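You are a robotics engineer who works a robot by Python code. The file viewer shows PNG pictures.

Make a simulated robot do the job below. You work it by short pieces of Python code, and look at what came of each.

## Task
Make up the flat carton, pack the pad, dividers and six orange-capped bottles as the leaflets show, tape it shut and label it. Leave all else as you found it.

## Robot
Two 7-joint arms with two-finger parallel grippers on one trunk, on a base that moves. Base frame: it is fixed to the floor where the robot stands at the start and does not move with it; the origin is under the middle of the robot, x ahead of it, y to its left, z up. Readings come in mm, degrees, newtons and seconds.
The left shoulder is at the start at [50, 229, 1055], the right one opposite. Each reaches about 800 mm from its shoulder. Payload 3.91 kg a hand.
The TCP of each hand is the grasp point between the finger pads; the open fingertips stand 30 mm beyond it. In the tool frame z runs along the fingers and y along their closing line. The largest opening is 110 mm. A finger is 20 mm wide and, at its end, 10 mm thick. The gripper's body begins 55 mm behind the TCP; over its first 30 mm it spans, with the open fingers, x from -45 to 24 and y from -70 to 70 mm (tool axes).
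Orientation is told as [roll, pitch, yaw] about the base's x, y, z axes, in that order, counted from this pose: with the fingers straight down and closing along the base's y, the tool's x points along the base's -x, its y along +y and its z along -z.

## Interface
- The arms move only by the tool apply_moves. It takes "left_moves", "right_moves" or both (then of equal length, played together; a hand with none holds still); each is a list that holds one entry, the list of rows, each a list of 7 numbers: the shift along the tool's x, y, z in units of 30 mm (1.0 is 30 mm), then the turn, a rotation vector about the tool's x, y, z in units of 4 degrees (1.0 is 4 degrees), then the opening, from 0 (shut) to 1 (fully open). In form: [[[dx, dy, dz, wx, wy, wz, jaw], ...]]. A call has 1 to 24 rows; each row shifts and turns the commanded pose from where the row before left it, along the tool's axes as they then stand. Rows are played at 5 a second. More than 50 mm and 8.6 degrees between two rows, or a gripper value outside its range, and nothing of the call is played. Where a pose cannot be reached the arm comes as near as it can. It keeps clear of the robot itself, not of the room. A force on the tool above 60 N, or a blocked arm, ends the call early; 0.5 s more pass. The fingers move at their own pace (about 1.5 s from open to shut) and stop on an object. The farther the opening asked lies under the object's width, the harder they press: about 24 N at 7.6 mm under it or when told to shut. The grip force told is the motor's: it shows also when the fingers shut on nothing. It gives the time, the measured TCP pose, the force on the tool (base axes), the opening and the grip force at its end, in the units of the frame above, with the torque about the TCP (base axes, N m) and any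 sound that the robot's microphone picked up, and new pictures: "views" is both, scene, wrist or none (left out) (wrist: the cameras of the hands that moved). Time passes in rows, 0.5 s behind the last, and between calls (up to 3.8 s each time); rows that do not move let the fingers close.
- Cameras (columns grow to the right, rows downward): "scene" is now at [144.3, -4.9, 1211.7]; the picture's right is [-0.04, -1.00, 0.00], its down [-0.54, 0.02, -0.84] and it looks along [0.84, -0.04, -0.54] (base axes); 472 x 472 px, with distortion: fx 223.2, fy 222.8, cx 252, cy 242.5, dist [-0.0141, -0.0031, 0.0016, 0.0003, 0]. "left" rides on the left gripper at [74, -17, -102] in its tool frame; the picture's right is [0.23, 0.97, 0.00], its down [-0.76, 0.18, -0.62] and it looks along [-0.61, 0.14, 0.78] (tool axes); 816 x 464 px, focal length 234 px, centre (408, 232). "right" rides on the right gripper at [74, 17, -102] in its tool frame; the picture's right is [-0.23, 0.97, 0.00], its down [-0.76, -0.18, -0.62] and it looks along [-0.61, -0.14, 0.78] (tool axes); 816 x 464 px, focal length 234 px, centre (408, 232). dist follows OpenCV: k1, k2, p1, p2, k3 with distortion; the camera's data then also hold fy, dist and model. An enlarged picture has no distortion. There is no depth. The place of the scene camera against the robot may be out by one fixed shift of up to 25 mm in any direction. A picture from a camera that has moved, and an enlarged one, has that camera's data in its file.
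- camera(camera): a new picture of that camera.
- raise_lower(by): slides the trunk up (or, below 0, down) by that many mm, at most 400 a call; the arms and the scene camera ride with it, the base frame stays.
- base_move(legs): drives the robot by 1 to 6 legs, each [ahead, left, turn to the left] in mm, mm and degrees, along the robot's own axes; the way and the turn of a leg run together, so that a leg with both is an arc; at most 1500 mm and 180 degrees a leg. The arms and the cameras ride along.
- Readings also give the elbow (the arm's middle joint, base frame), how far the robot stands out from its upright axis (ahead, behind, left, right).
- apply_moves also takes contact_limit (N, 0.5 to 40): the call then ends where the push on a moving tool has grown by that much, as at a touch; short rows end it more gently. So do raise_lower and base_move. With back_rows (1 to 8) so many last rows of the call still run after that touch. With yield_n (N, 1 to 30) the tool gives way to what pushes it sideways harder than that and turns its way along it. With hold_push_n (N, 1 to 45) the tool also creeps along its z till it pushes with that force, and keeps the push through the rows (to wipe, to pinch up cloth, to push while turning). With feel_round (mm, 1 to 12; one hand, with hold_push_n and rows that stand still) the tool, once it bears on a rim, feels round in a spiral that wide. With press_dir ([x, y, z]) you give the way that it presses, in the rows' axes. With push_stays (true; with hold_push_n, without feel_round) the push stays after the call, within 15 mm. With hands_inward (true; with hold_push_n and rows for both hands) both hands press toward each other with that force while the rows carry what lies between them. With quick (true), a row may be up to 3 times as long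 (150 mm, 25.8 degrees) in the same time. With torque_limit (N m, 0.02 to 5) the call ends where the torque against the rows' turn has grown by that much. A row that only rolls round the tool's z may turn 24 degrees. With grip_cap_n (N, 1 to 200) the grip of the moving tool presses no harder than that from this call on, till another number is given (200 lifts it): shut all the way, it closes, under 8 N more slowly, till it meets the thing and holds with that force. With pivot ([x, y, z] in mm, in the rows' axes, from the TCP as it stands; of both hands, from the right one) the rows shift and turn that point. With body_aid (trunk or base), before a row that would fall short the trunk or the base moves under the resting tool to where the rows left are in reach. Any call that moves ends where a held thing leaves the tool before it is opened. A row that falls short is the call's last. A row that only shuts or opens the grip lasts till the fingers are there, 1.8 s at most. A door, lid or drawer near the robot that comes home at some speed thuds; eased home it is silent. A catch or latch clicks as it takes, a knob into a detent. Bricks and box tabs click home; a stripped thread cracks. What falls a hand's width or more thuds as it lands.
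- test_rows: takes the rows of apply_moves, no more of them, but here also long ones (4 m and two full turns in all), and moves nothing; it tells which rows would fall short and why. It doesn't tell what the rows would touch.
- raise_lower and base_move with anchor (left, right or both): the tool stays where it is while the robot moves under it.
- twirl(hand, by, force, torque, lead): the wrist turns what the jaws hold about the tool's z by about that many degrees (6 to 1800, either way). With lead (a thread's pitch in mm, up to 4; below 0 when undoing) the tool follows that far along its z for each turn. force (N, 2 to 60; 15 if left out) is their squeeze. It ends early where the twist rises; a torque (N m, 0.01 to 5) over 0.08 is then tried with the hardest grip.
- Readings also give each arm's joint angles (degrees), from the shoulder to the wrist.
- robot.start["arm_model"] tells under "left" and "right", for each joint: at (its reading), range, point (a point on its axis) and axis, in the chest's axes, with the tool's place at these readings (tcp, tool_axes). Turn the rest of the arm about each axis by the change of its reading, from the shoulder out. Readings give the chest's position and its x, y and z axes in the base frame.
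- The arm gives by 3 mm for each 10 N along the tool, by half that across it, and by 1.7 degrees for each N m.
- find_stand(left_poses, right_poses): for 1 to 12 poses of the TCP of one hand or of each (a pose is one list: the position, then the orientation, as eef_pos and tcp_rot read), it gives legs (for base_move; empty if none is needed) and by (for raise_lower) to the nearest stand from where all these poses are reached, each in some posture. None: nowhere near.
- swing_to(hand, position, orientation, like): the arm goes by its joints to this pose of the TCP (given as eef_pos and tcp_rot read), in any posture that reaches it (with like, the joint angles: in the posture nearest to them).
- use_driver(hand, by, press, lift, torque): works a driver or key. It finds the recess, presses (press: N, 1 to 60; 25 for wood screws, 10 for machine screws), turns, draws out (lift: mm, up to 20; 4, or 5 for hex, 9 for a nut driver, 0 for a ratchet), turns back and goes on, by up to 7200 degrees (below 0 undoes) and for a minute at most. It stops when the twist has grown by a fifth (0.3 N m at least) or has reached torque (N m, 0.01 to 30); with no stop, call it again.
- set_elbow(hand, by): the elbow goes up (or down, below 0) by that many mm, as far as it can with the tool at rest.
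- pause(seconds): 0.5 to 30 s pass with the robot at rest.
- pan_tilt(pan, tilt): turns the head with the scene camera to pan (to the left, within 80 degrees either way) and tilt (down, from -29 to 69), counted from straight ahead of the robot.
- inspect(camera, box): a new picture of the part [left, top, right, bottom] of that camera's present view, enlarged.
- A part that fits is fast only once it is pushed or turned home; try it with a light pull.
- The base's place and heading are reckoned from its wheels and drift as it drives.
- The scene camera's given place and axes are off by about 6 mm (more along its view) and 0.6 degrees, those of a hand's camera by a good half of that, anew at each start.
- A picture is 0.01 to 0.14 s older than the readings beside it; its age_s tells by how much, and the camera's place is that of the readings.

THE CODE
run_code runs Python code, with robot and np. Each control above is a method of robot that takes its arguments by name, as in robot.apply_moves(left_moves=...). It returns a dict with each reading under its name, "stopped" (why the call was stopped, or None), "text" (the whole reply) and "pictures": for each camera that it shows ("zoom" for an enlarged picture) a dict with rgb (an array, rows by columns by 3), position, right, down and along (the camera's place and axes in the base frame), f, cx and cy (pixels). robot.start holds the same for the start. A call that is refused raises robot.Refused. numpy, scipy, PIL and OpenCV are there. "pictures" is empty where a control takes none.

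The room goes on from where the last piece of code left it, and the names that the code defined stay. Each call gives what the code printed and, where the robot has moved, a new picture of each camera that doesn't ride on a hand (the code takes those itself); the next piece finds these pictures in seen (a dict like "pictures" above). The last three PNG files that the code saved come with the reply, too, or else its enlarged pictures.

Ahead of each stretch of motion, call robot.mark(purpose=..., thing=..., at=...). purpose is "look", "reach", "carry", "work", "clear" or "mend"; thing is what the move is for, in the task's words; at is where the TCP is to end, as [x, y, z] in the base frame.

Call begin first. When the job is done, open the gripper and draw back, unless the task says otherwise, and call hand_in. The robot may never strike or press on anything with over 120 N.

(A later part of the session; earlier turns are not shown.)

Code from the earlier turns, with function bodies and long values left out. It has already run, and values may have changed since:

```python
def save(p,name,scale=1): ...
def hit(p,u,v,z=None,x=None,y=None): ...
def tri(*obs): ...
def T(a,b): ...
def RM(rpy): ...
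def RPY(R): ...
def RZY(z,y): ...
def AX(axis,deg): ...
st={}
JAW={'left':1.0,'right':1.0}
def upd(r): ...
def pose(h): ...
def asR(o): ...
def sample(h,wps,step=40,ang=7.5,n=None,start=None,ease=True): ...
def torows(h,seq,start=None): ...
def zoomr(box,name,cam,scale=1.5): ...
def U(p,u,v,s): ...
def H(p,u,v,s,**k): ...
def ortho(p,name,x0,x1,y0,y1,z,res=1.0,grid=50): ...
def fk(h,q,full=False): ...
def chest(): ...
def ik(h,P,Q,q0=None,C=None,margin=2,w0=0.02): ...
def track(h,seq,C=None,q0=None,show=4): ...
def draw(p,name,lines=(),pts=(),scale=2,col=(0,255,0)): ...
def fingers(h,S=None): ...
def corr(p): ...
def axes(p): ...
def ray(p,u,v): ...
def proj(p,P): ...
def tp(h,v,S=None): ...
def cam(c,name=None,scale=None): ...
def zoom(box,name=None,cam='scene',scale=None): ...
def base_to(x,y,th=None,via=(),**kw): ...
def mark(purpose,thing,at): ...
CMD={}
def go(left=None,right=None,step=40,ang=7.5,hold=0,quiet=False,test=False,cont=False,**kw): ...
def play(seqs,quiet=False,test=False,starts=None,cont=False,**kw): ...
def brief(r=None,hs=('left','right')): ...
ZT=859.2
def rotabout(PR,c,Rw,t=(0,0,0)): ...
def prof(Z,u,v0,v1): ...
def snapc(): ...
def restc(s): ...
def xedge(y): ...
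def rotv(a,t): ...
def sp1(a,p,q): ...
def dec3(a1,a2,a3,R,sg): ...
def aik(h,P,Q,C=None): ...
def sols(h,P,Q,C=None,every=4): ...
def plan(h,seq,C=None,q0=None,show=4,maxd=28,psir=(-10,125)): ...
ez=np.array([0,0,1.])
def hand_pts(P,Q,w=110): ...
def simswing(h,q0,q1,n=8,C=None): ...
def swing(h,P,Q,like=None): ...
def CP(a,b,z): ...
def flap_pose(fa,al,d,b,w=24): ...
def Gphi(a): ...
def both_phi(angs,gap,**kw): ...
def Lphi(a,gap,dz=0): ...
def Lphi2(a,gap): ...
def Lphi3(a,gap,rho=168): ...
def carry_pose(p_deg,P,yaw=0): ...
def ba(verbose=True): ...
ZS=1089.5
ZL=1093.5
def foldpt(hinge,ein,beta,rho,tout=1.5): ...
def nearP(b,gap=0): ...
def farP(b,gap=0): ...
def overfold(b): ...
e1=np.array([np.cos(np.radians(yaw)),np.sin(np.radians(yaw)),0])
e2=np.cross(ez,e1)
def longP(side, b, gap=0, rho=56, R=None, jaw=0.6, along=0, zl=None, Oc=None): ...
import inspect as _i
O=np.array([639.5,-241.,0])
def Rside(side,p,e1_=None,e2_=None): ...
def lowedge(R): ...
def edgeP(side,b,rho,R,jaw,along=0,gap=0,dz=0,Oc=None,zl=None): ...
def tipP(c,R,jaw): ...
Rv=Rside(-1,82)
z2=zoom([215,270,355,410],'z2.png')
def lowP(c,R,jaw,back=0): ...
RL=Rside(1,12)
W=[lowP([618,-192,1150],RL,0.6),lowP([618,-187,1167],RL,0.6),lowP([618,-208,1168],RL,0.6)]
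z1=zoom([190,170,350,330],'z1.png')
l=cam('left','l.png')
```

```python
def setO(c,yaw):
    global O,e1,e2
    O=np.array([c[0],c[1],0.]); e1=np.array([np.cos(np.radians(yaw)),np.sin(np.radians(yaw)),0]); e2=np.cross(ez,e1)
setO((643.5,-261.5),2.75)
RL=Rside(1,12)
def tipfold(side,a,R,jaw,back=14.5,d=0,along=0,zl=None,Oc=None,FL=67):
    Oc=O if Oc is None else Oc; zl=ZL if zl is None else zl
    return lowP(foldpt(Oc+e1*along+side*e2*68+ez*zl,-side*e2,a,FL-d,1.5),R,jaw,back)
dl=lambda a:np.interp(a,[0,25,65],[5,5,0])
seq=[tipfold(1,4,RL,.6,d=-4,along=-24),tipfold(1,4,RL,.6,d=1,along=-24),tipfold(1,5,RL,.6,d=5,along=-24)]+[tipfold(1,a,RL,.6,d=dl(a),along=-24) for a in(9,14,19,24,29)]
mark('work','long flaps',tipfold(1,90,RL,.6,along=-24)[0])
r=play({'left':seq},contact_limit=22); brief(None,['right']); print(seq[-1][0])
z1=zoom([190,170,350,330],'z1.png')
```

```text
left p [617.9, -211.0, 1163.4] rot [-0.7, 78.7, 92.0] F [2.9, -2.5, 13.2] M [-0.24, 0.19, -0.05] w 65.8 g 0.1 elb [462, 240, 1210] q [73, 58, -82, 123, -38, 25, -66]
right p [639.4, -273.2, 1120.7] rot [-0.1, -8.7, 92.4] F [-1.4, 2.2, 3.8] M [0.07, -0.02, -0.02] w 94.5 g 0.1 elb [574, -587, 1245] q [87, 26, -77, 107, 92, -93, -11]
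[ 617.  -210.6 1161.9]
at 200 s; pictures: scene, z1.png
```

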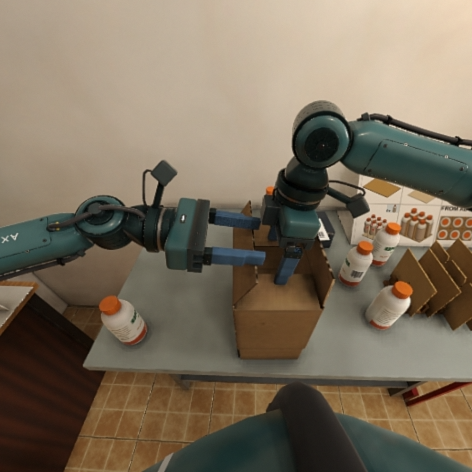

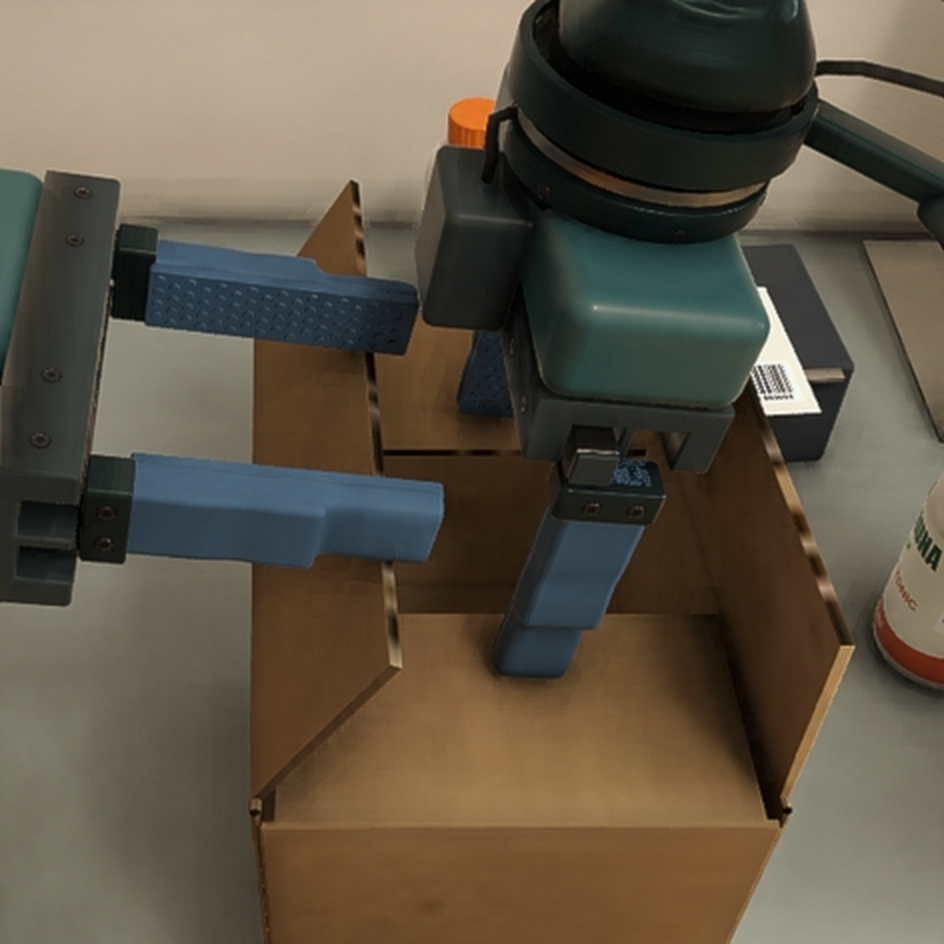

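```python
for n,(u,v,z) in dict(Rnear=(848,647,1160.5),Lcn=(255,806,ZL),Rcn=(786,811,ZL),Lnear=(395,667,1150),Lfar=(354,183,1150)).items():
    print(n,H(z1,u,v,2,z=z))
# continue the left arc relative to where the flap really is (33 deg)
p0,R0=CMD['left']
def arc(a,side=1,FL=67): return FL*(np.sin(np.radians(a))*(-side*e2)+np.cos(np.radians(a))*ez)
aL=33
sl=[(p0+arc(a)-arc(aL)+ez*dz,R0,.6) for a,dz in((38,.7),(43,1.4),(48,2))]
Rr75=Rside(-1,75)
yR=-330
Rw=[tipP([640,-272,1135],Rv,.8),tipP([646,-284,1176],Rside(-1,80),.7),tipP([658,-318,1178],Rr75,.6),tipP([662,-329,1170],Rr75,.6)]
sr=[(CMD['right'][0],CMD['right'][1],JAW['right'])]*2+sample('right',Rw,25,7.5,start=CMD['right'])
sl+= [sl[-1]]*(len(sr)-len(sl))
mark('reach','long flaps',Rw[-1][0])
r=play({'left':sl,'right':sr},cont=True)
z1=zoom([190,170,350,330],'z1.png'); rr=cam('right','r.png')
```

```text
Rnear [ 543.1 -330.8 1160.5]
Lcn [ 541.7 -195.1 1093.5]
Rcn [ 539.6 -331.5 1093.5]
Lnear [ 545.4 -230.3 1150. ]
Lfar [ 737.4 -220.7 1150. ]
left p [619.1, -223.0, 1152.5] rot [-0.9, 78.2, 91.9] F [0.7, -0.3, 4.7] M [-0.1, 0.11, 0.04] w 65.8 g 0.0 elb [474, 229, 1207] q [74, 55, -85, 122, -38, 22, -67]
right p [661.5, -338.1, 1199.9] rot [-0.1, -15.4, 92.8] F [0.5, -0.8, -0.6] M [0.03, 0.0, -0.01] w 65.6 g 0.2 elb [548, -638, 1267] q [90, 36, -66, 105, 102, -98, -22]
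at 202 s; pictures: scene, z1.png, r.png
```

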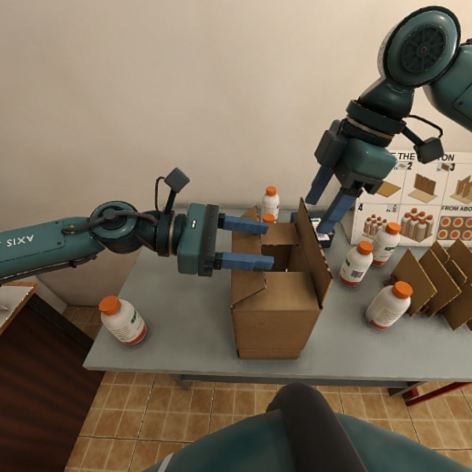

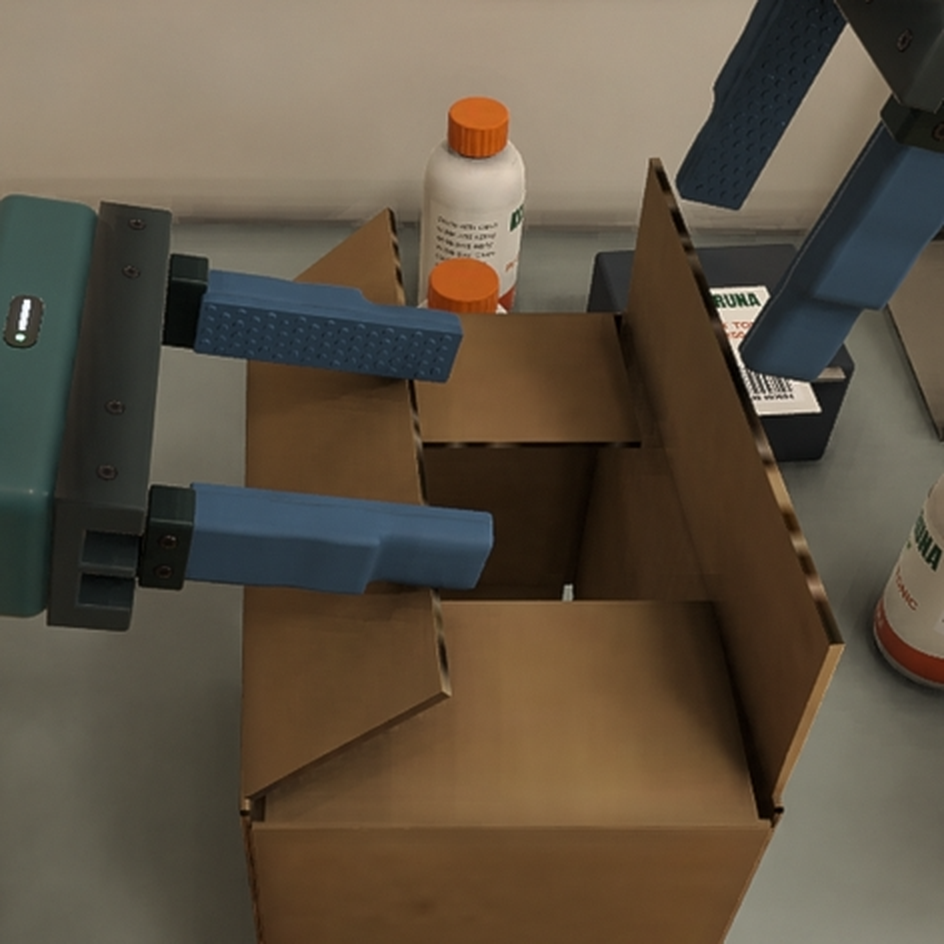

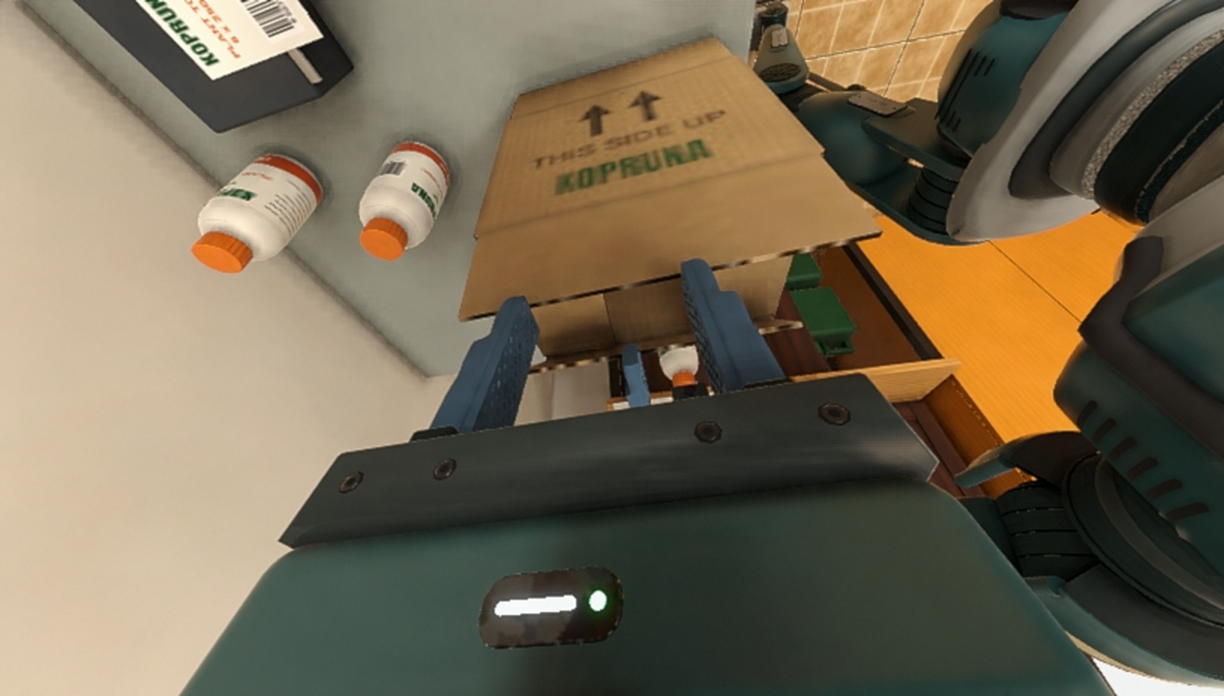

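```python
for n,(u,v,z) in dict(Rnear=(837,645,1160.5),Rfar=(655,160,1160.5),Lcn=(246,805,ZL),Rcn=(778,810,ZL),Lnear=(446,692,1138),Lfar=(390,210,1138)).items():
    print(n,H(z1,u,v,2,z=z))
print(tri(U(z1,837,645,2),U(rr,880,235,1.5)),tri(U(z1,655,160,2),U(rr,460,320,1.5)))
for v in[(-10,38,30),(10,38,30),(-10,-38,30),(10,-38,30)]: print(tp('right',v))
for v in[(-10,38,30),(-10,-38,30)]: print(tp('left',v))
```

```text
Rnear [ 543.6 -328.3 1160.5]
Rfar [ 734.2 -318.5 1160.5]
Lcn [ 542.1 -192.9 1093.5]
Rcn [ 540.  -329.4 1093.5]
Lnear [ 546.6 -242.6 1138. ]
Lfar [ 738.5 -232.9 1138. ]
(array([ 544.1, -327.9, 1160.5]), [0.6, 0.6]) (array([ 734.1, -318.4, 1160.8]), [0.2, 0.2])
[ 692.1 -367.7 1174.8]
[ 696.4 -372.5 1193.7]
[ 684.9 -294.8 1194.9]
[ 689.2 -299.6 1213.8]
[ 649.1 -244.7 1185.2]
[ 645.  -229.4 1110.9]
at 202 s; pictures: none, as the robot has not moved
```

```python
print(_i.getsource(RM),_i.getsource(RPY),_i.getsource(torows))
R0=np.diag([-1.,1,-1])
for v in[(-10,38,30),(10,38,30),(-10,-38,30),(10,-38,30)]: print(tp('right',v))
for v in[(-10,38,30),(-10,-38,30)]: print(tp('left',v))
import types
used=set()
def names(c):
    s=set(c.co_names)
    for k in c.co_consts:
        if isinstance(k,types.CodeType): s|=names(k)
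    return s
G=globals()
for k,f in list(G.items()):
    if isinstance(f,types.FunctionType) and f.__globals__ is G: used|={n for n in names(f.__code__) if n in G and not isinstance(G[n],(types.ModuleType,type))}
print(sorted(used))
```

```text
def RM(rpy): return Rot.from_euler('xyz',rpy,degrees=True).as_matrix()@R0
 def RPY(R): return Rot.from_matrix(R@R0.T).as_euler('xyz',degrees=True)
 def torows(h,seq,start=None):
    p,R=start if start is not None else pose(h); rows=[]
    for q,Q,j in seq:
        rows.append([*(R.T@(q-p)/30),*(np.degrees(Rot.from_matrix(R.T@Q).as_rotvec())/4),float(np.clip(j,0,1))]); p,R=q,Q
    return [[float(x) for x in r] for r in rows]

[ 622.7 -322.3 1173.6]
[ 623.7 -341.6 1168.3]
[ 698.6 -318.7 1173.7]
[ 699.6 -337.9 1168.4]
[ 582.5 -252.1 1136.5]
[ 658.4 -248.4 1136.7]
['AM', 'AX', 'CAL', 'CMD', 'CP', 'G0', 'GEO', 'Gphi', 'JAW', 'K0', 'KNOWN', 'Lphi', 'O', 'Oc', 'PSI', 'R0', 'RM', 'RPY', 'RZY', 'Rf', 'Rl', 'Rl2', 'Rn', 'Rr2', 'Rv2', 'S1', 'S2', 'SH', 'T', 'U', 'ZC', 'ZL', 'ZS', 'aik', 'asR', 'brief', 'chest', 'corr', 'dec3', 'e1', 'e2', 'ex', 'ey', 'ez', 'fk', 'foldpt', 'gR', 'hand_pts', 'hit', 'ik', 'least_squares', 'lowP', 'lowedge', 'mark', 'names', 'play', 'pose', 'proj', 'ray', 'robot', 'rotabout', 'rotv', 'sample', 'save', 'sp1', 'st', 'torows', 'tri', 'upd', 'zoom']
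at 202 s; pictures: none, as the robot has not moved
```

```python
setO((638.5,-256.2),2.9)
OR=np.array([634,-256.6,0]); OLf=np.array([642.9,-255.9,0])
def rfold(a,d=0,jaw=.6,along=28,Oc=None,zl=None,side=-1,cx=3.5):
    Oc=OR if Oc is None else Oc; zl=ZL if zl is None else zl
    p=np.interp(a,[0,50,90],[75,65,50]); R=Rside(side,p); hinge=Oc+e1*along+side*e2*68+ez*zl; sx=lowedge(R)[0]/9.5
    if a<p: return (foldpt(hinge,-side*e2,a,67-d,1.5*min(1,a/15))-R@np.array([-sx*cx,0,30]),R,jaw)
    return (foldpt(hinge,-side*e2,a,np.interp(a,[68,90],[57.5-cx,50])-d,1.5)-R@lowedge(R),R,jaw)
As=list(range(5,91,5))
sr=[rfold(1,-5),rfold(1,0),rfold(2,3.5)]+[rfold(a,np.interp(a,[20,50],[3.5,.3])) for a in As]
pL,RLc=CMD['left']
def lfold(a,p=12):
    R=Rside(1,p); c=pL+RLc@np.array([-10,0,18])+arc(a)-arc(48); return (c-R@np.array([-10,0,18]),R,.6)
k=3+As.index(65)
sl=[(pL,RLc,.6)]*k
sl+=[lfold(a,p) for a,p in zip(np.linspace(48,80,len(sr)-k+1)[1:],np.linspace(12,7,len(sr)-k+1)[1:])]
print(len(sl),len(sr),sl[-1][0]+sl[-1][1]@np.array([-10,0,30]),sr[-1][0]+sr[-1][1]@np.array([10,0,30]))
plan('right',sr,q0=st['right_joint angles'],show=7)
mark('work','long flaps',sr[-1][0])
r=play({'left':sl,'right':sr},cont='left',contact_limit=22)
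z1=zoom([190,170,350,330],'z1.png'); rr=cam('right','r.png'); l=cam('left','l.png')
```

```text
21 21 [ 619.8 -267.5 1104.4] [ 662.9 -273.8 1094.7]
0 [ 666. -333. 1194.] q [109  38 -92 104 114 -82 -27] m 32 elb [ 530. -647. 1342.] wr [ 668. -383. 1377.]
7 [ 665. -311. 1179.] q [110  37 -97 105 116 -73 -28] m 39 elb [ 531. -643. 1347.] wr [ 668. -376. 1358.]
14 [ 663. -284. 1153.] q [106  38 -99 107 116 -62 -29] m 37 elb [ 536. -645. 1329.] wr [ 668. -375. 1319.]
20 [ 663. -285. 1124.] q [ 103   43 -105  109  122  -48  -40] m 35 elb [ 523. -667. 1311.] wr [ 670. -407. 1270.]
min margin 33 
left p [619.6, -240.9, 1117.7] rot [-0.6, 83.1, 92.0] F [-1.0, -1.5, 4.8] M [-0.1, 0.06, 0.05] w 66.0 g 0.4 elb [476, 217, 1161] q [61, 51, -79, 119, -36, 22, -78]
right p [663.2, -282.7, 1126.1] rot [-0.2, -40.3, 92.7] F [-1.1, 1.4, 5.5] M [0.12, 0.1, -0.04] w 65.6 g 0.0 elb [527, -654, 1183] q [70, 40, -63, 109, 99, -72, -29]
at 208 s; pictures: scene, z1.png, r.png, l.png
```

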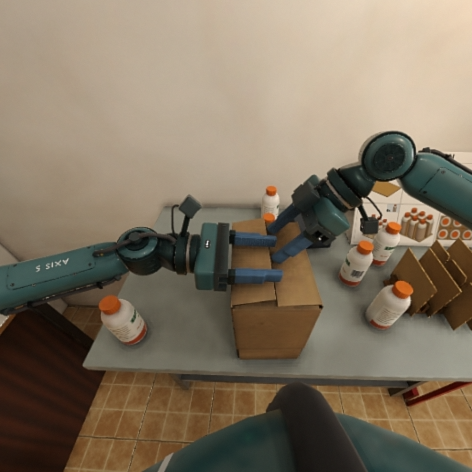

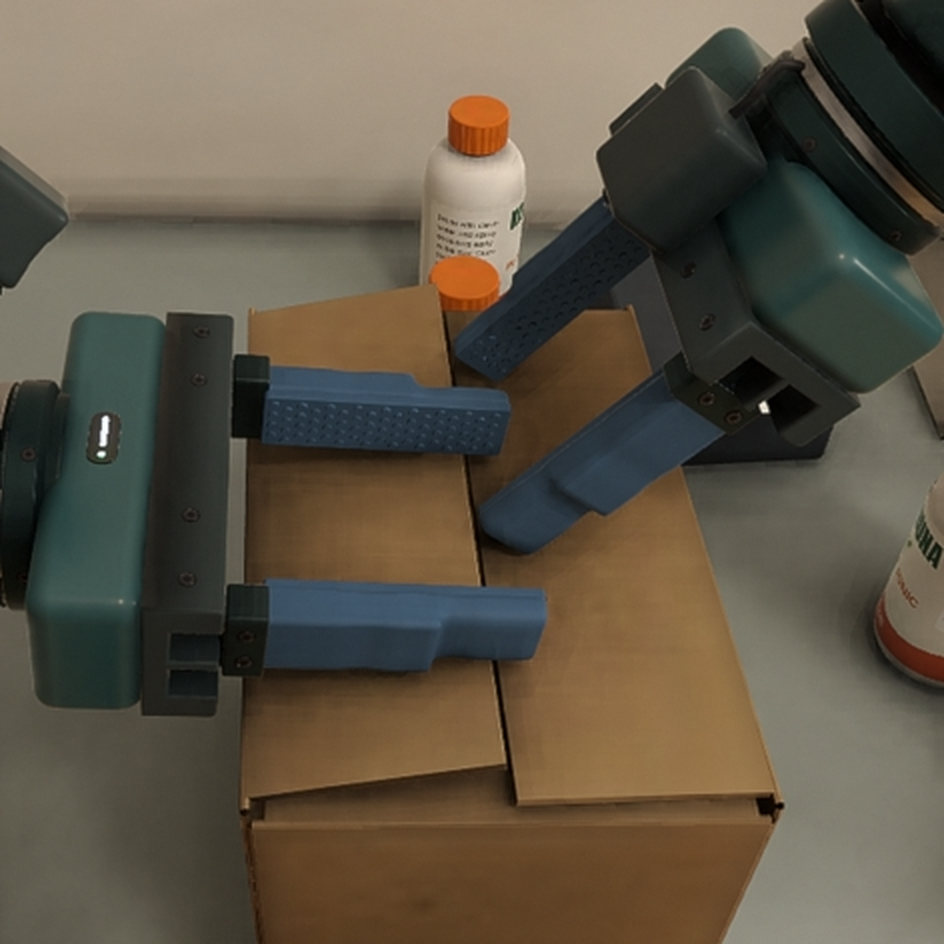

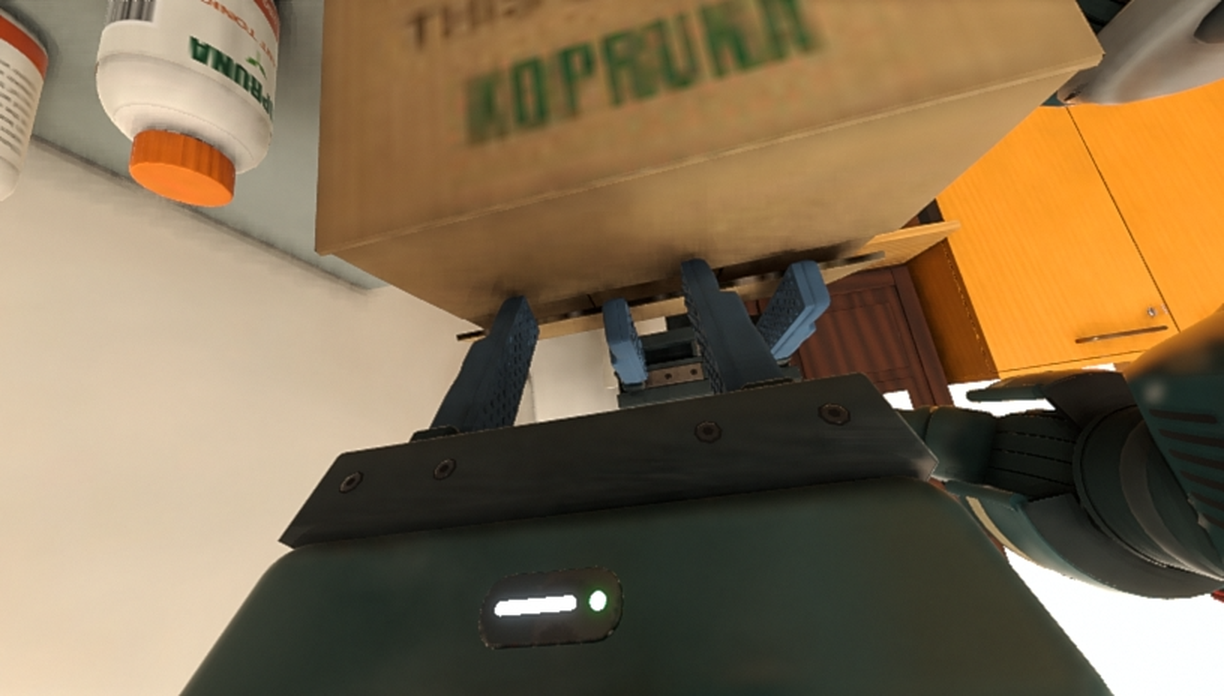

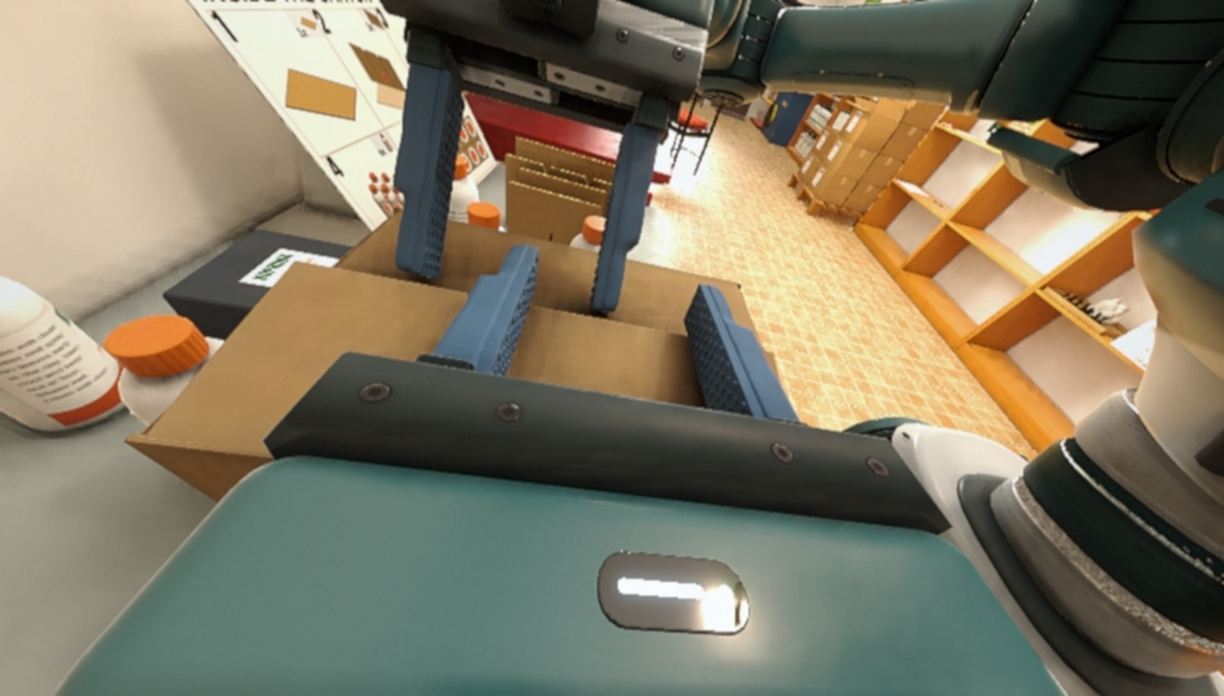

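```python
def ang(a,b): d=np.array(b)-np.array(a); return np.degrees(np.arctan2(d[1],d[0]))
z2=zoom([222,270,332,320],'z2.png'); z3=zoom([222,212,322,245],'z3.png')
pts={}
for n,(u,v,z) in dict(Lcn=(245,805,ZL),Rcn=(780,806,ZL),Lcf=(250,312,ZL+1.5),Rcf=(632,310,ZL+1.5),wl=(255,822,ZS),wr=(772,822,ZS),Rtipn=(517,802,ZL+1.5),Ltipn=(505,764,1105),Ltipf=(437,285,1105)).items():
    pts[n]=H(z1,u,v,2,z=z); print(n,pts[n])
print(ang(pts['Lcn'],pts['Lcf']),ang(pts['Rcn'],pts['Rcf']),ang(pts['wr'],pts['wl'])-90,ang(pts['Rcf'],pts['Lcf'])-90)
for v in[(-10,38,30),(-10,-38,30)]: print(tp('left',v))
for v in[(10,38,30),(10,-38,30)]: print(tp('right',v))
```

```text
Lcn [ 540.9 -192.6 1093.5]
Rcn [ 539.9 -329.6 1093.5]
Lcf [ 734.5 -182.9 1095. ]
Rcf [ 735.  -320.4 1095. ]
wl [ 538.3 -195.  1089.5]
wr [ 537.6 -327.9 1089.5]
Rtipn [ 540.6 -262.1 1095. ]
Ltipn [ 545.6 -258.7 1105. ]
Ltipf [ 737.2 -249.9 1105. ]
2.8666931803382423 2.6901468569685725 -0.2842717761173503 0.19732218325373196
[ 583.  -271.2 1104.1]
[ 658.9 -267.7 1104.2]
[ 624.8 -272.6 1096.7]
[ 700.7 -269.2 1096.9]
at 208 s; pictures: z2.png, z3.png
```

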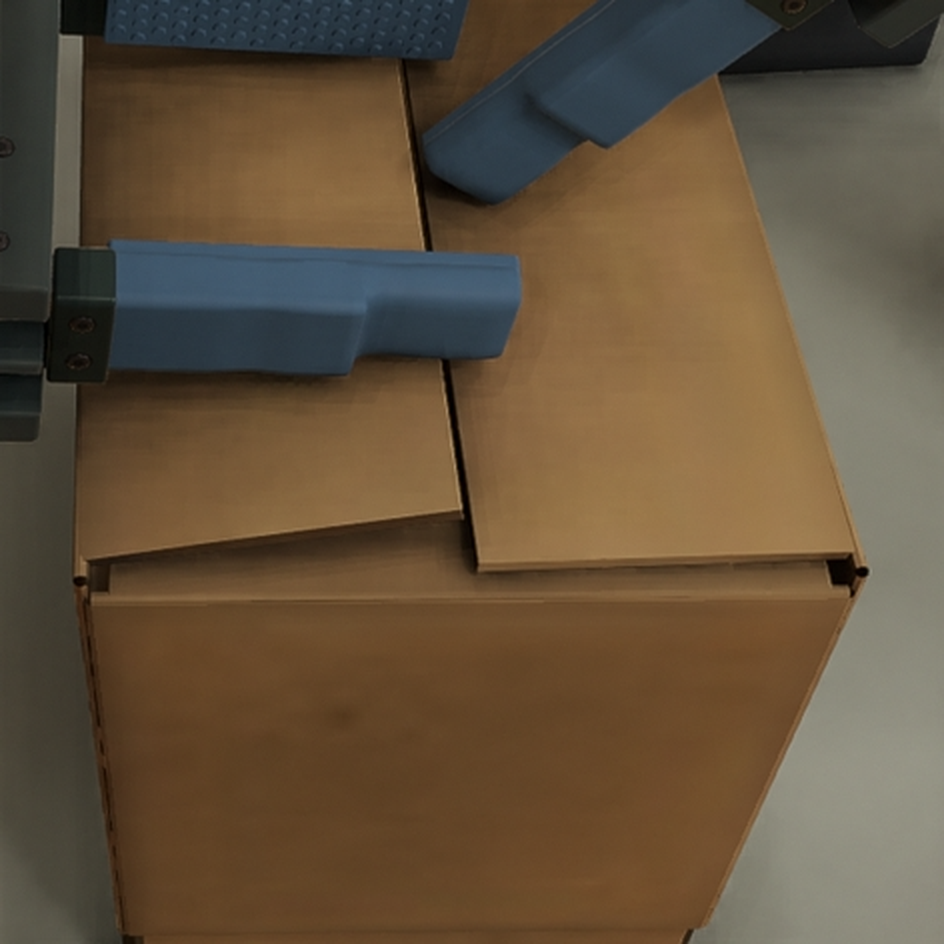

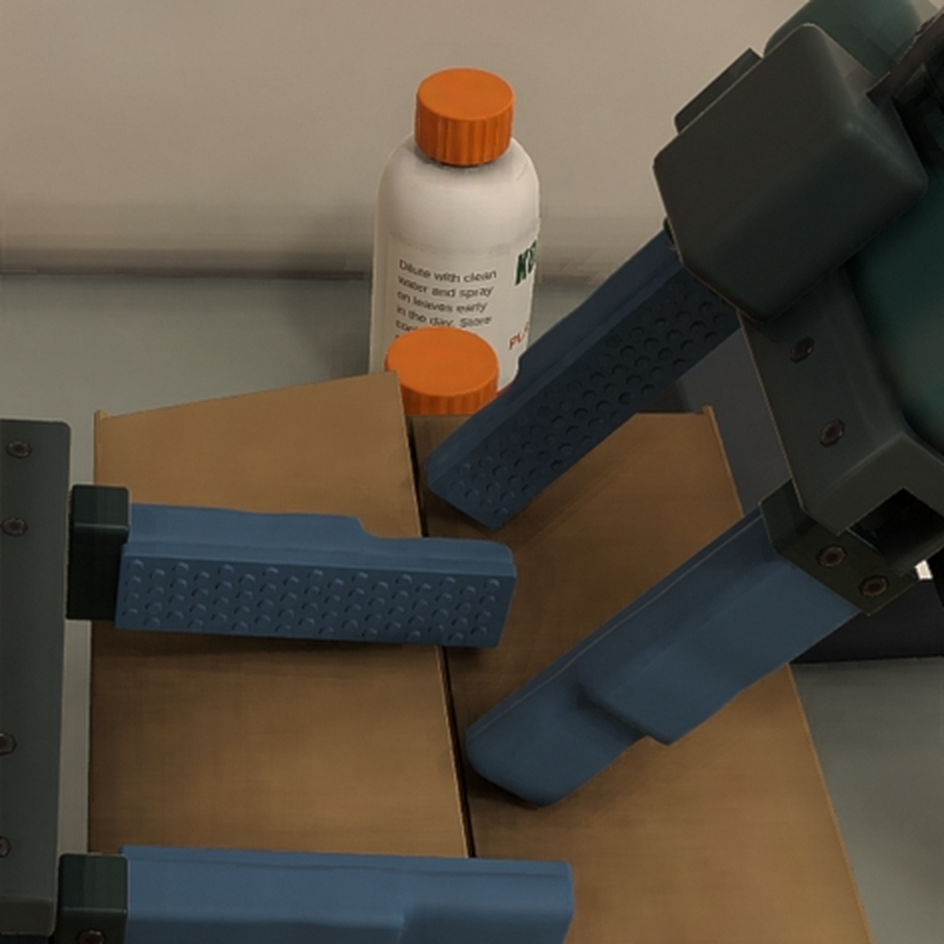

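```python
setO((637.6,-256.4),2.8)
pl,Rl_=CMD['left']; pr,Rr_=CMD['right']
tipL=pl+Rl_@np.array([-10,0,30]); RL5=Rside(1,5)
cl=tipL+ez*(-6.0)-e2*.3
sl=[(cl+ez*3-RL5@np.array([-10,0,30]),RL5,.6)]+[(cl-e1*s-RL5@np.array([-10,0,30]),RL5,.6) for s in(0,1.5,3,4.5,4.5,4.5)]
sr=[(pr-ez*1,Rr_,.6)]+[(pr-ez*1.5+e1*s,Rr_,.6) for s in(0,1.5,3,4.5,4.5,4.5)]
mark('work','carton',sl[-1][0])
r=play({'left':sl,'right':sr},cont=True)
z2=zoom([222,270,332,320],'z2.png'); z3=zoom([222,212,322,245],'z3.png')
```

```text
left p [615.5, -239.6, 1110.4] rot [-1.5, 85.2, 91.2] F [1.4, -0.4, 3.0] M [-0.09, 0.02, -0.01] w 65.8 g 0.1 elb [464, 214, 1144] q [55, 51, -76, 118, -34, 22, -82]
right p [667.2, -282.6, 1123.5] rot [0.1, -40.5, 92.9] F [-3.6, 1.9, 6.2] M [0.11, 0.03, 0.03] w 65.6 g 0.2 elb [529, -652, 1182] q [70, 39, -63, 108, 99, -72, -30]
at 209 s; pictures: scene, z2.png, z3.png
```

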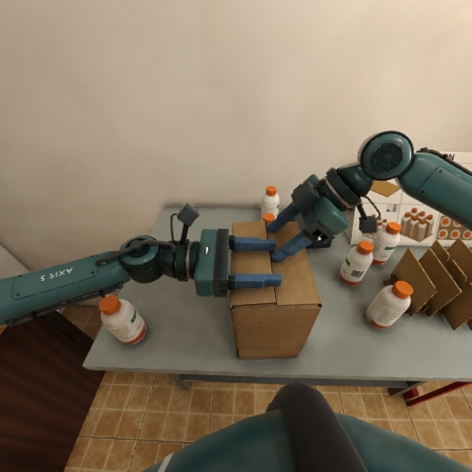

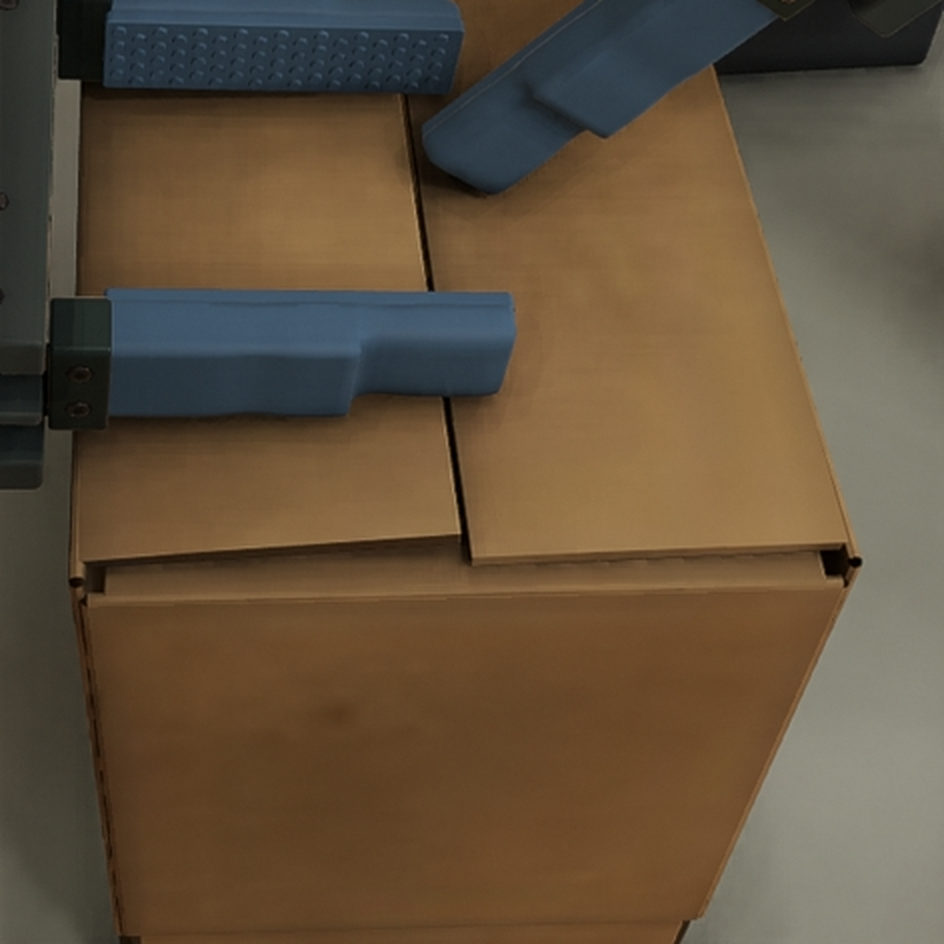

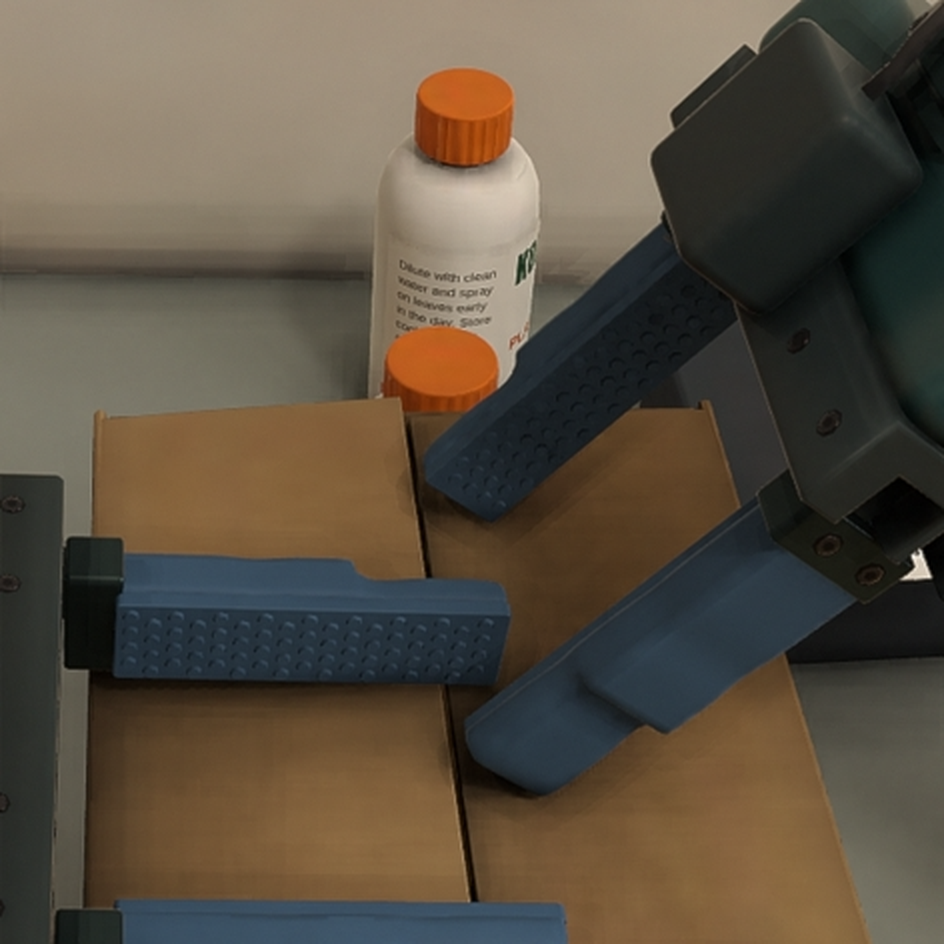

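```python
pl,Rl_=CMD['left']; pr,Rr_=CMD['right']
tipL=pl+Rl_@np.array([-10,0,30]); RL0=Rside(1,0); print(tipL,tp('left',(-10,0,30)))
def flatP(c,p,jaw=.6): R=Rside(1,p); return (np.array(c)-R@np.array([-10,0,30]),R,jaw)
c0=np.array([tipL[0],tipL[1]+.5,0])
sl=[flatP(c0+ez*z,p) for z,p in((1097,2.5),(1096,0),(1094.5,0),(1093,0),(1091.5,0),(1091.5,0),(1091.5,0))]
sr=[(pr-ez*d,Rr_,.6) for d in(0,0.5,1,1.5,2,2,2)]
r=play({'left':sl,'right':sr},cont=True,contact_limit=20)
print(tp('left',(-10,0,30)),tp('left',(-10,0,-50)))
z2=zoom([222,270,332,320],'z2.png')
```

```text
[ 615.4 -268.  1098.4] [ 616.9 -268.6 1097.9]
left p [615.2, -237.9, 1105.4] rot [-38.4, 89.8, 54.5] F [2.8, -0.7, 14.3] M [0.34, 0.13, -0.01] w 65.8 g 0.1 elb [448, 211, 1117] q [47, 49, -69, 117, -30, 25, -90]
right p [667.1, -283.2, 1123.0] rot [-0.1, -40.7, 93.1] F [-1.9, 0.2, 8.8] M [0.1, 0.12, 0.08] w 65.6 g 0.0 elb [529, -652, 1182] q [70, 39, -63, 108, 99, -72, -30]
[ 616.7 -267.8 1095.3] [ 612.7 -187.9 1095.5]
at 211 s; pictures: scene, z2.png
```

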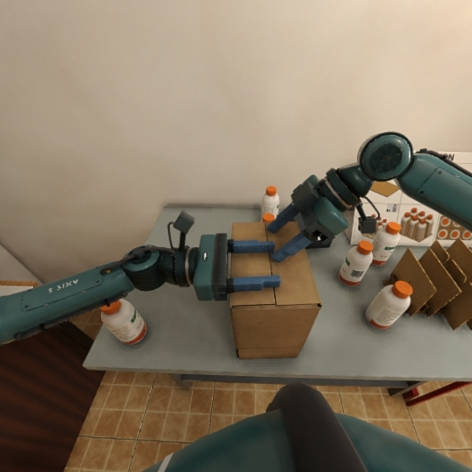

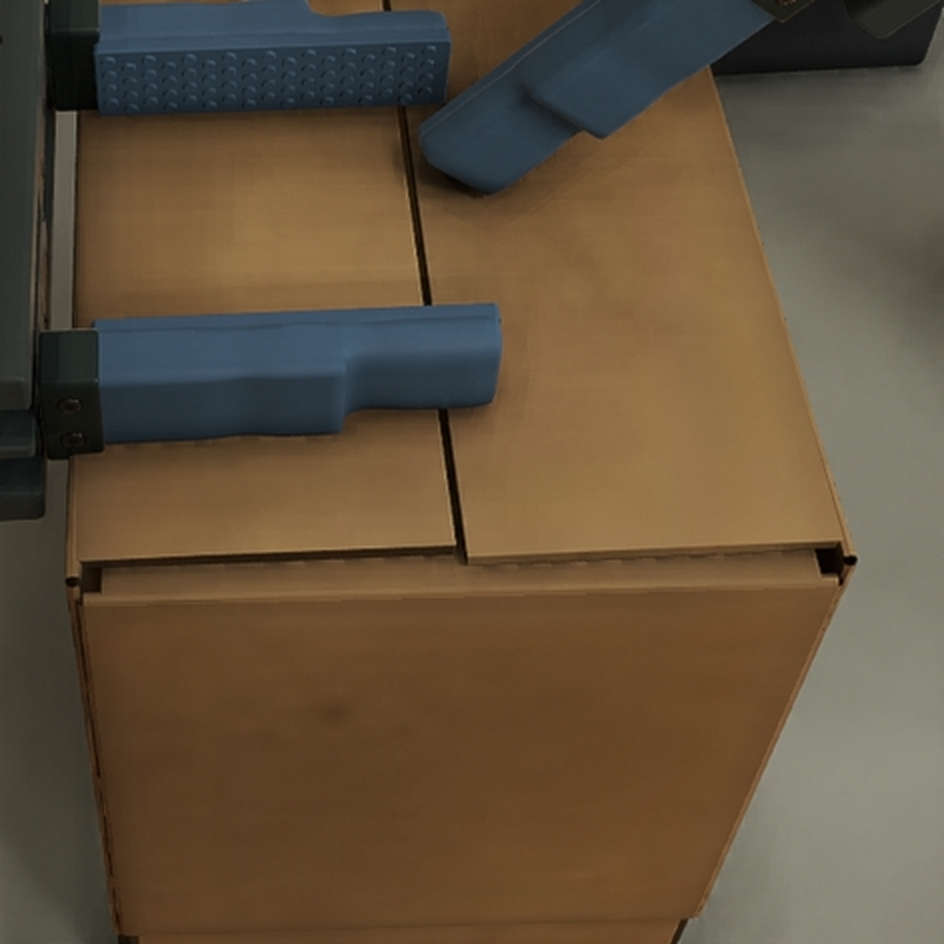

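```python
pl,Rl_=CMD['left']; pr,Rr_=CMD['right']
sl=[(pl-e1*s,Rl_,.6) for s in(1,2,2,2)]
sr=[(pr+e1*s-ez*.7,Rr_,.6) for s in(1.5,3,3,3)]
r=play({'left':sl,'right':sr},cont=True)
z2=zoom([222,270,332,320],'z2.png'); z3=zoom([222,212,322,245],'z3.png')
```

```text
left p [615.1, -238.0, 1105.4] rot [-39.3, 89.6, 53.6] F [6.6, -0.2, 15.2] M [0.36, 0.16, -0.13] w 65.6 g 0.1 elb [448, 211, 1117] q [47, 49, -69, 117, -31, 25, -89]
right p [667.9, -283.2, 1122.8] rot [0.1, -40.8, 93.1] F [-6.5, 0.3, 9.2] M [0.13, 0.13, 0.07] w 65.5 g 0.1 elb [528, -651, 1180] q [70, 39, -63, 107, 99, -72, -30]
at 212 s; pictures: scene, z2.png, z3.png
```

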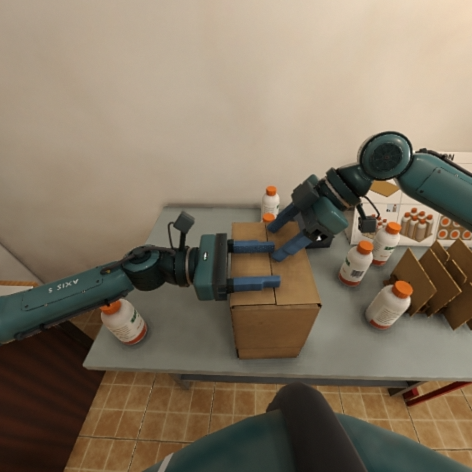

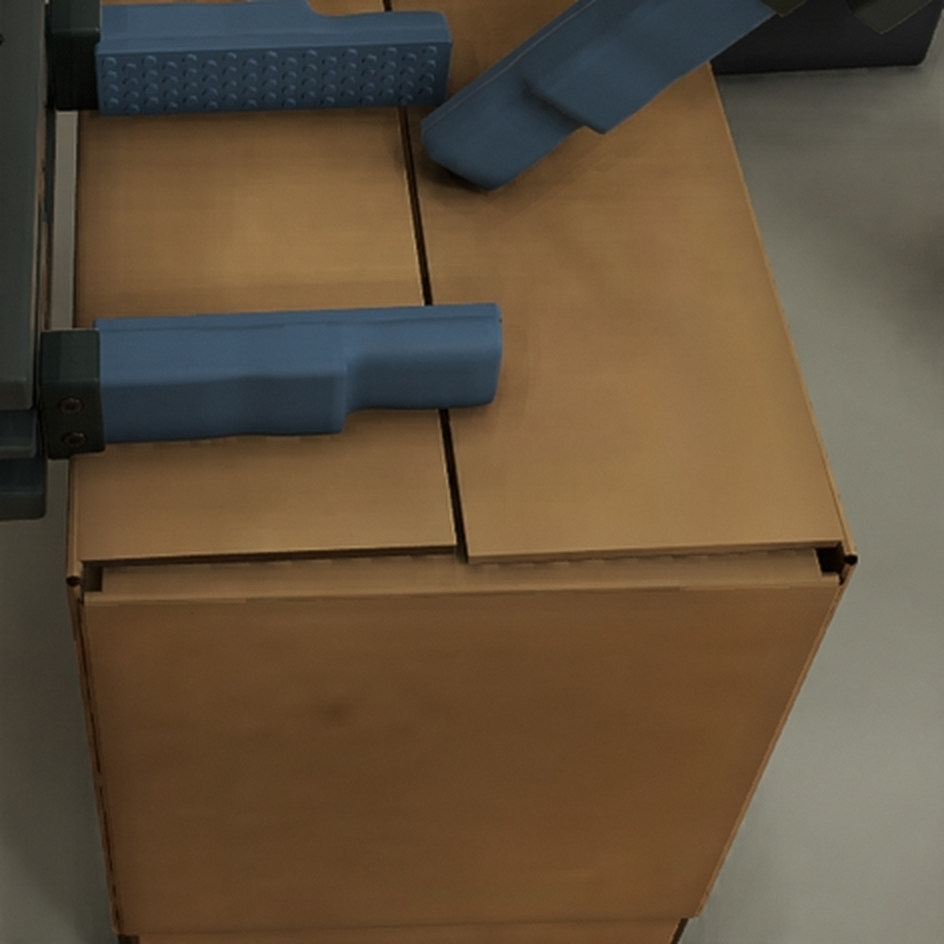

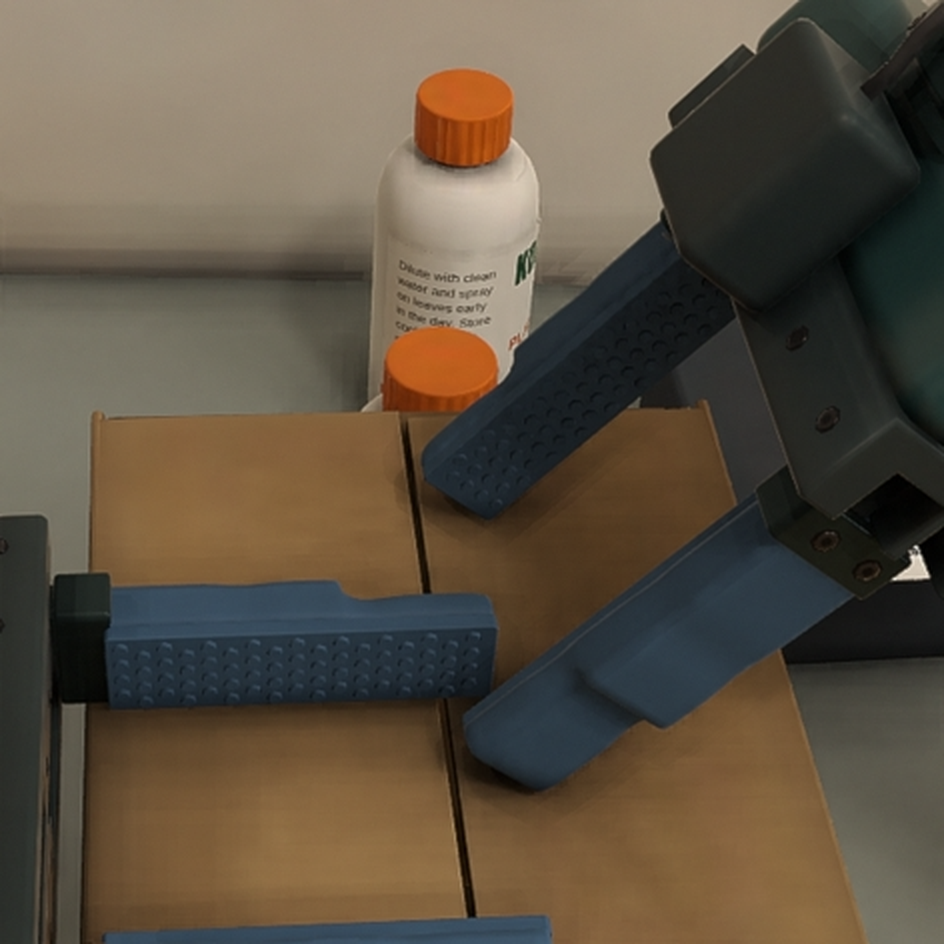

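```python
def cart(pn,pf,n1,n2,f1,f2,z):
    A=H(pn,*n1,2,z=z);B=H(pn,*n2,2,z=z);C=H(pf,*f1,2,z=z+1);D=H(pf,*f2,2,z=z+1)
    print(A,B,C,D); yl=(ang(A,C)+ang(B,D))/2; ys=(ang(B,A)+ang(D,C))/2-90
    print('centre',(A+B+C+D)/4,'long %.2f %.2f short %.2f %.2f skew %.2f'%(ang(A,C),ang(B,D),ang(B,A)-90,ang(D,C)-90,yl-ys))
cart(z2,z3,(74,580),(852,560),(97,413),(703,402),ZL)
for n,(u,v) in dict(Lf0=(80,560),Lf1=(455,545),Rf1=(468,556),Rf0=(842,541)).items(): print(n,H(z2,u,v,2,z=ZL+1.5))
print(H(z3,400,413,2,z=ZL+1.5),H(z3,408,418,2,z=ZL+1.5))
```

```text
[ 538.7 -191.6 1093.5] [ 541.9 -328.5 1093.5] [ 736.3 -182.8 1094.5] [ 739.5 -319.5 1094.5]
centre [ 639.1 -255.6 1094. ] long 2.53 2.58 short 1.32 1.34 skew 1.23
Lf0 [ 541.7 -192.5 1095. ]
Lf1 [ 544.3 -258.5 1095. ]
Rf1 [ 542.1 -260.6 1095. ]
Rf0 [ 544.7 -327.  1095. ]
[ 735.3 -250.9 1095. ] [ 733.6 -252.6 1095. ]
at 212 s; pictures: none, as the robot has not moved
```

```python
pl,Rl_=CMD['left']; pr,Rr_=CMD['right']
sl=[(pl-e1*s,Rl_,.6) for s in(0,1,2.2,2.2,2.2)]
sr=[(pr+e1*s-ez*2.2,Rr_,.6) for s in(0,2,4,4,4)]
r=play({'left':sl,'right':sr},cont=True)
z2=zoom([222,270,332,320],'z2.png'); z3=zoom([222,212,322,245],'z3.png')
```

```text
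left p [614.5, -237.8, 1105.4] rot [-40.5, 89.7, 52.5] F [9.3, 0.2, 14.9] M [0.34, 0.12, -0.23] w 65.4 g 0.0 elb [450, 212, 1115] q [47, 49, -69, 117, -31, 25, -89]
right p [670.3, -282.8, 1123.1] rot [0.1, -41.0, 93.1] F [-7.3, 0.3, 12.5] M [0.19, 0.15, 0.05] w 65.1 g 0.1 elb [526, -651, 1177] q [70, 39, -63, 107, 100, -72, -31]
at 213 s; pictures: scene, z2.png, z3.png
```

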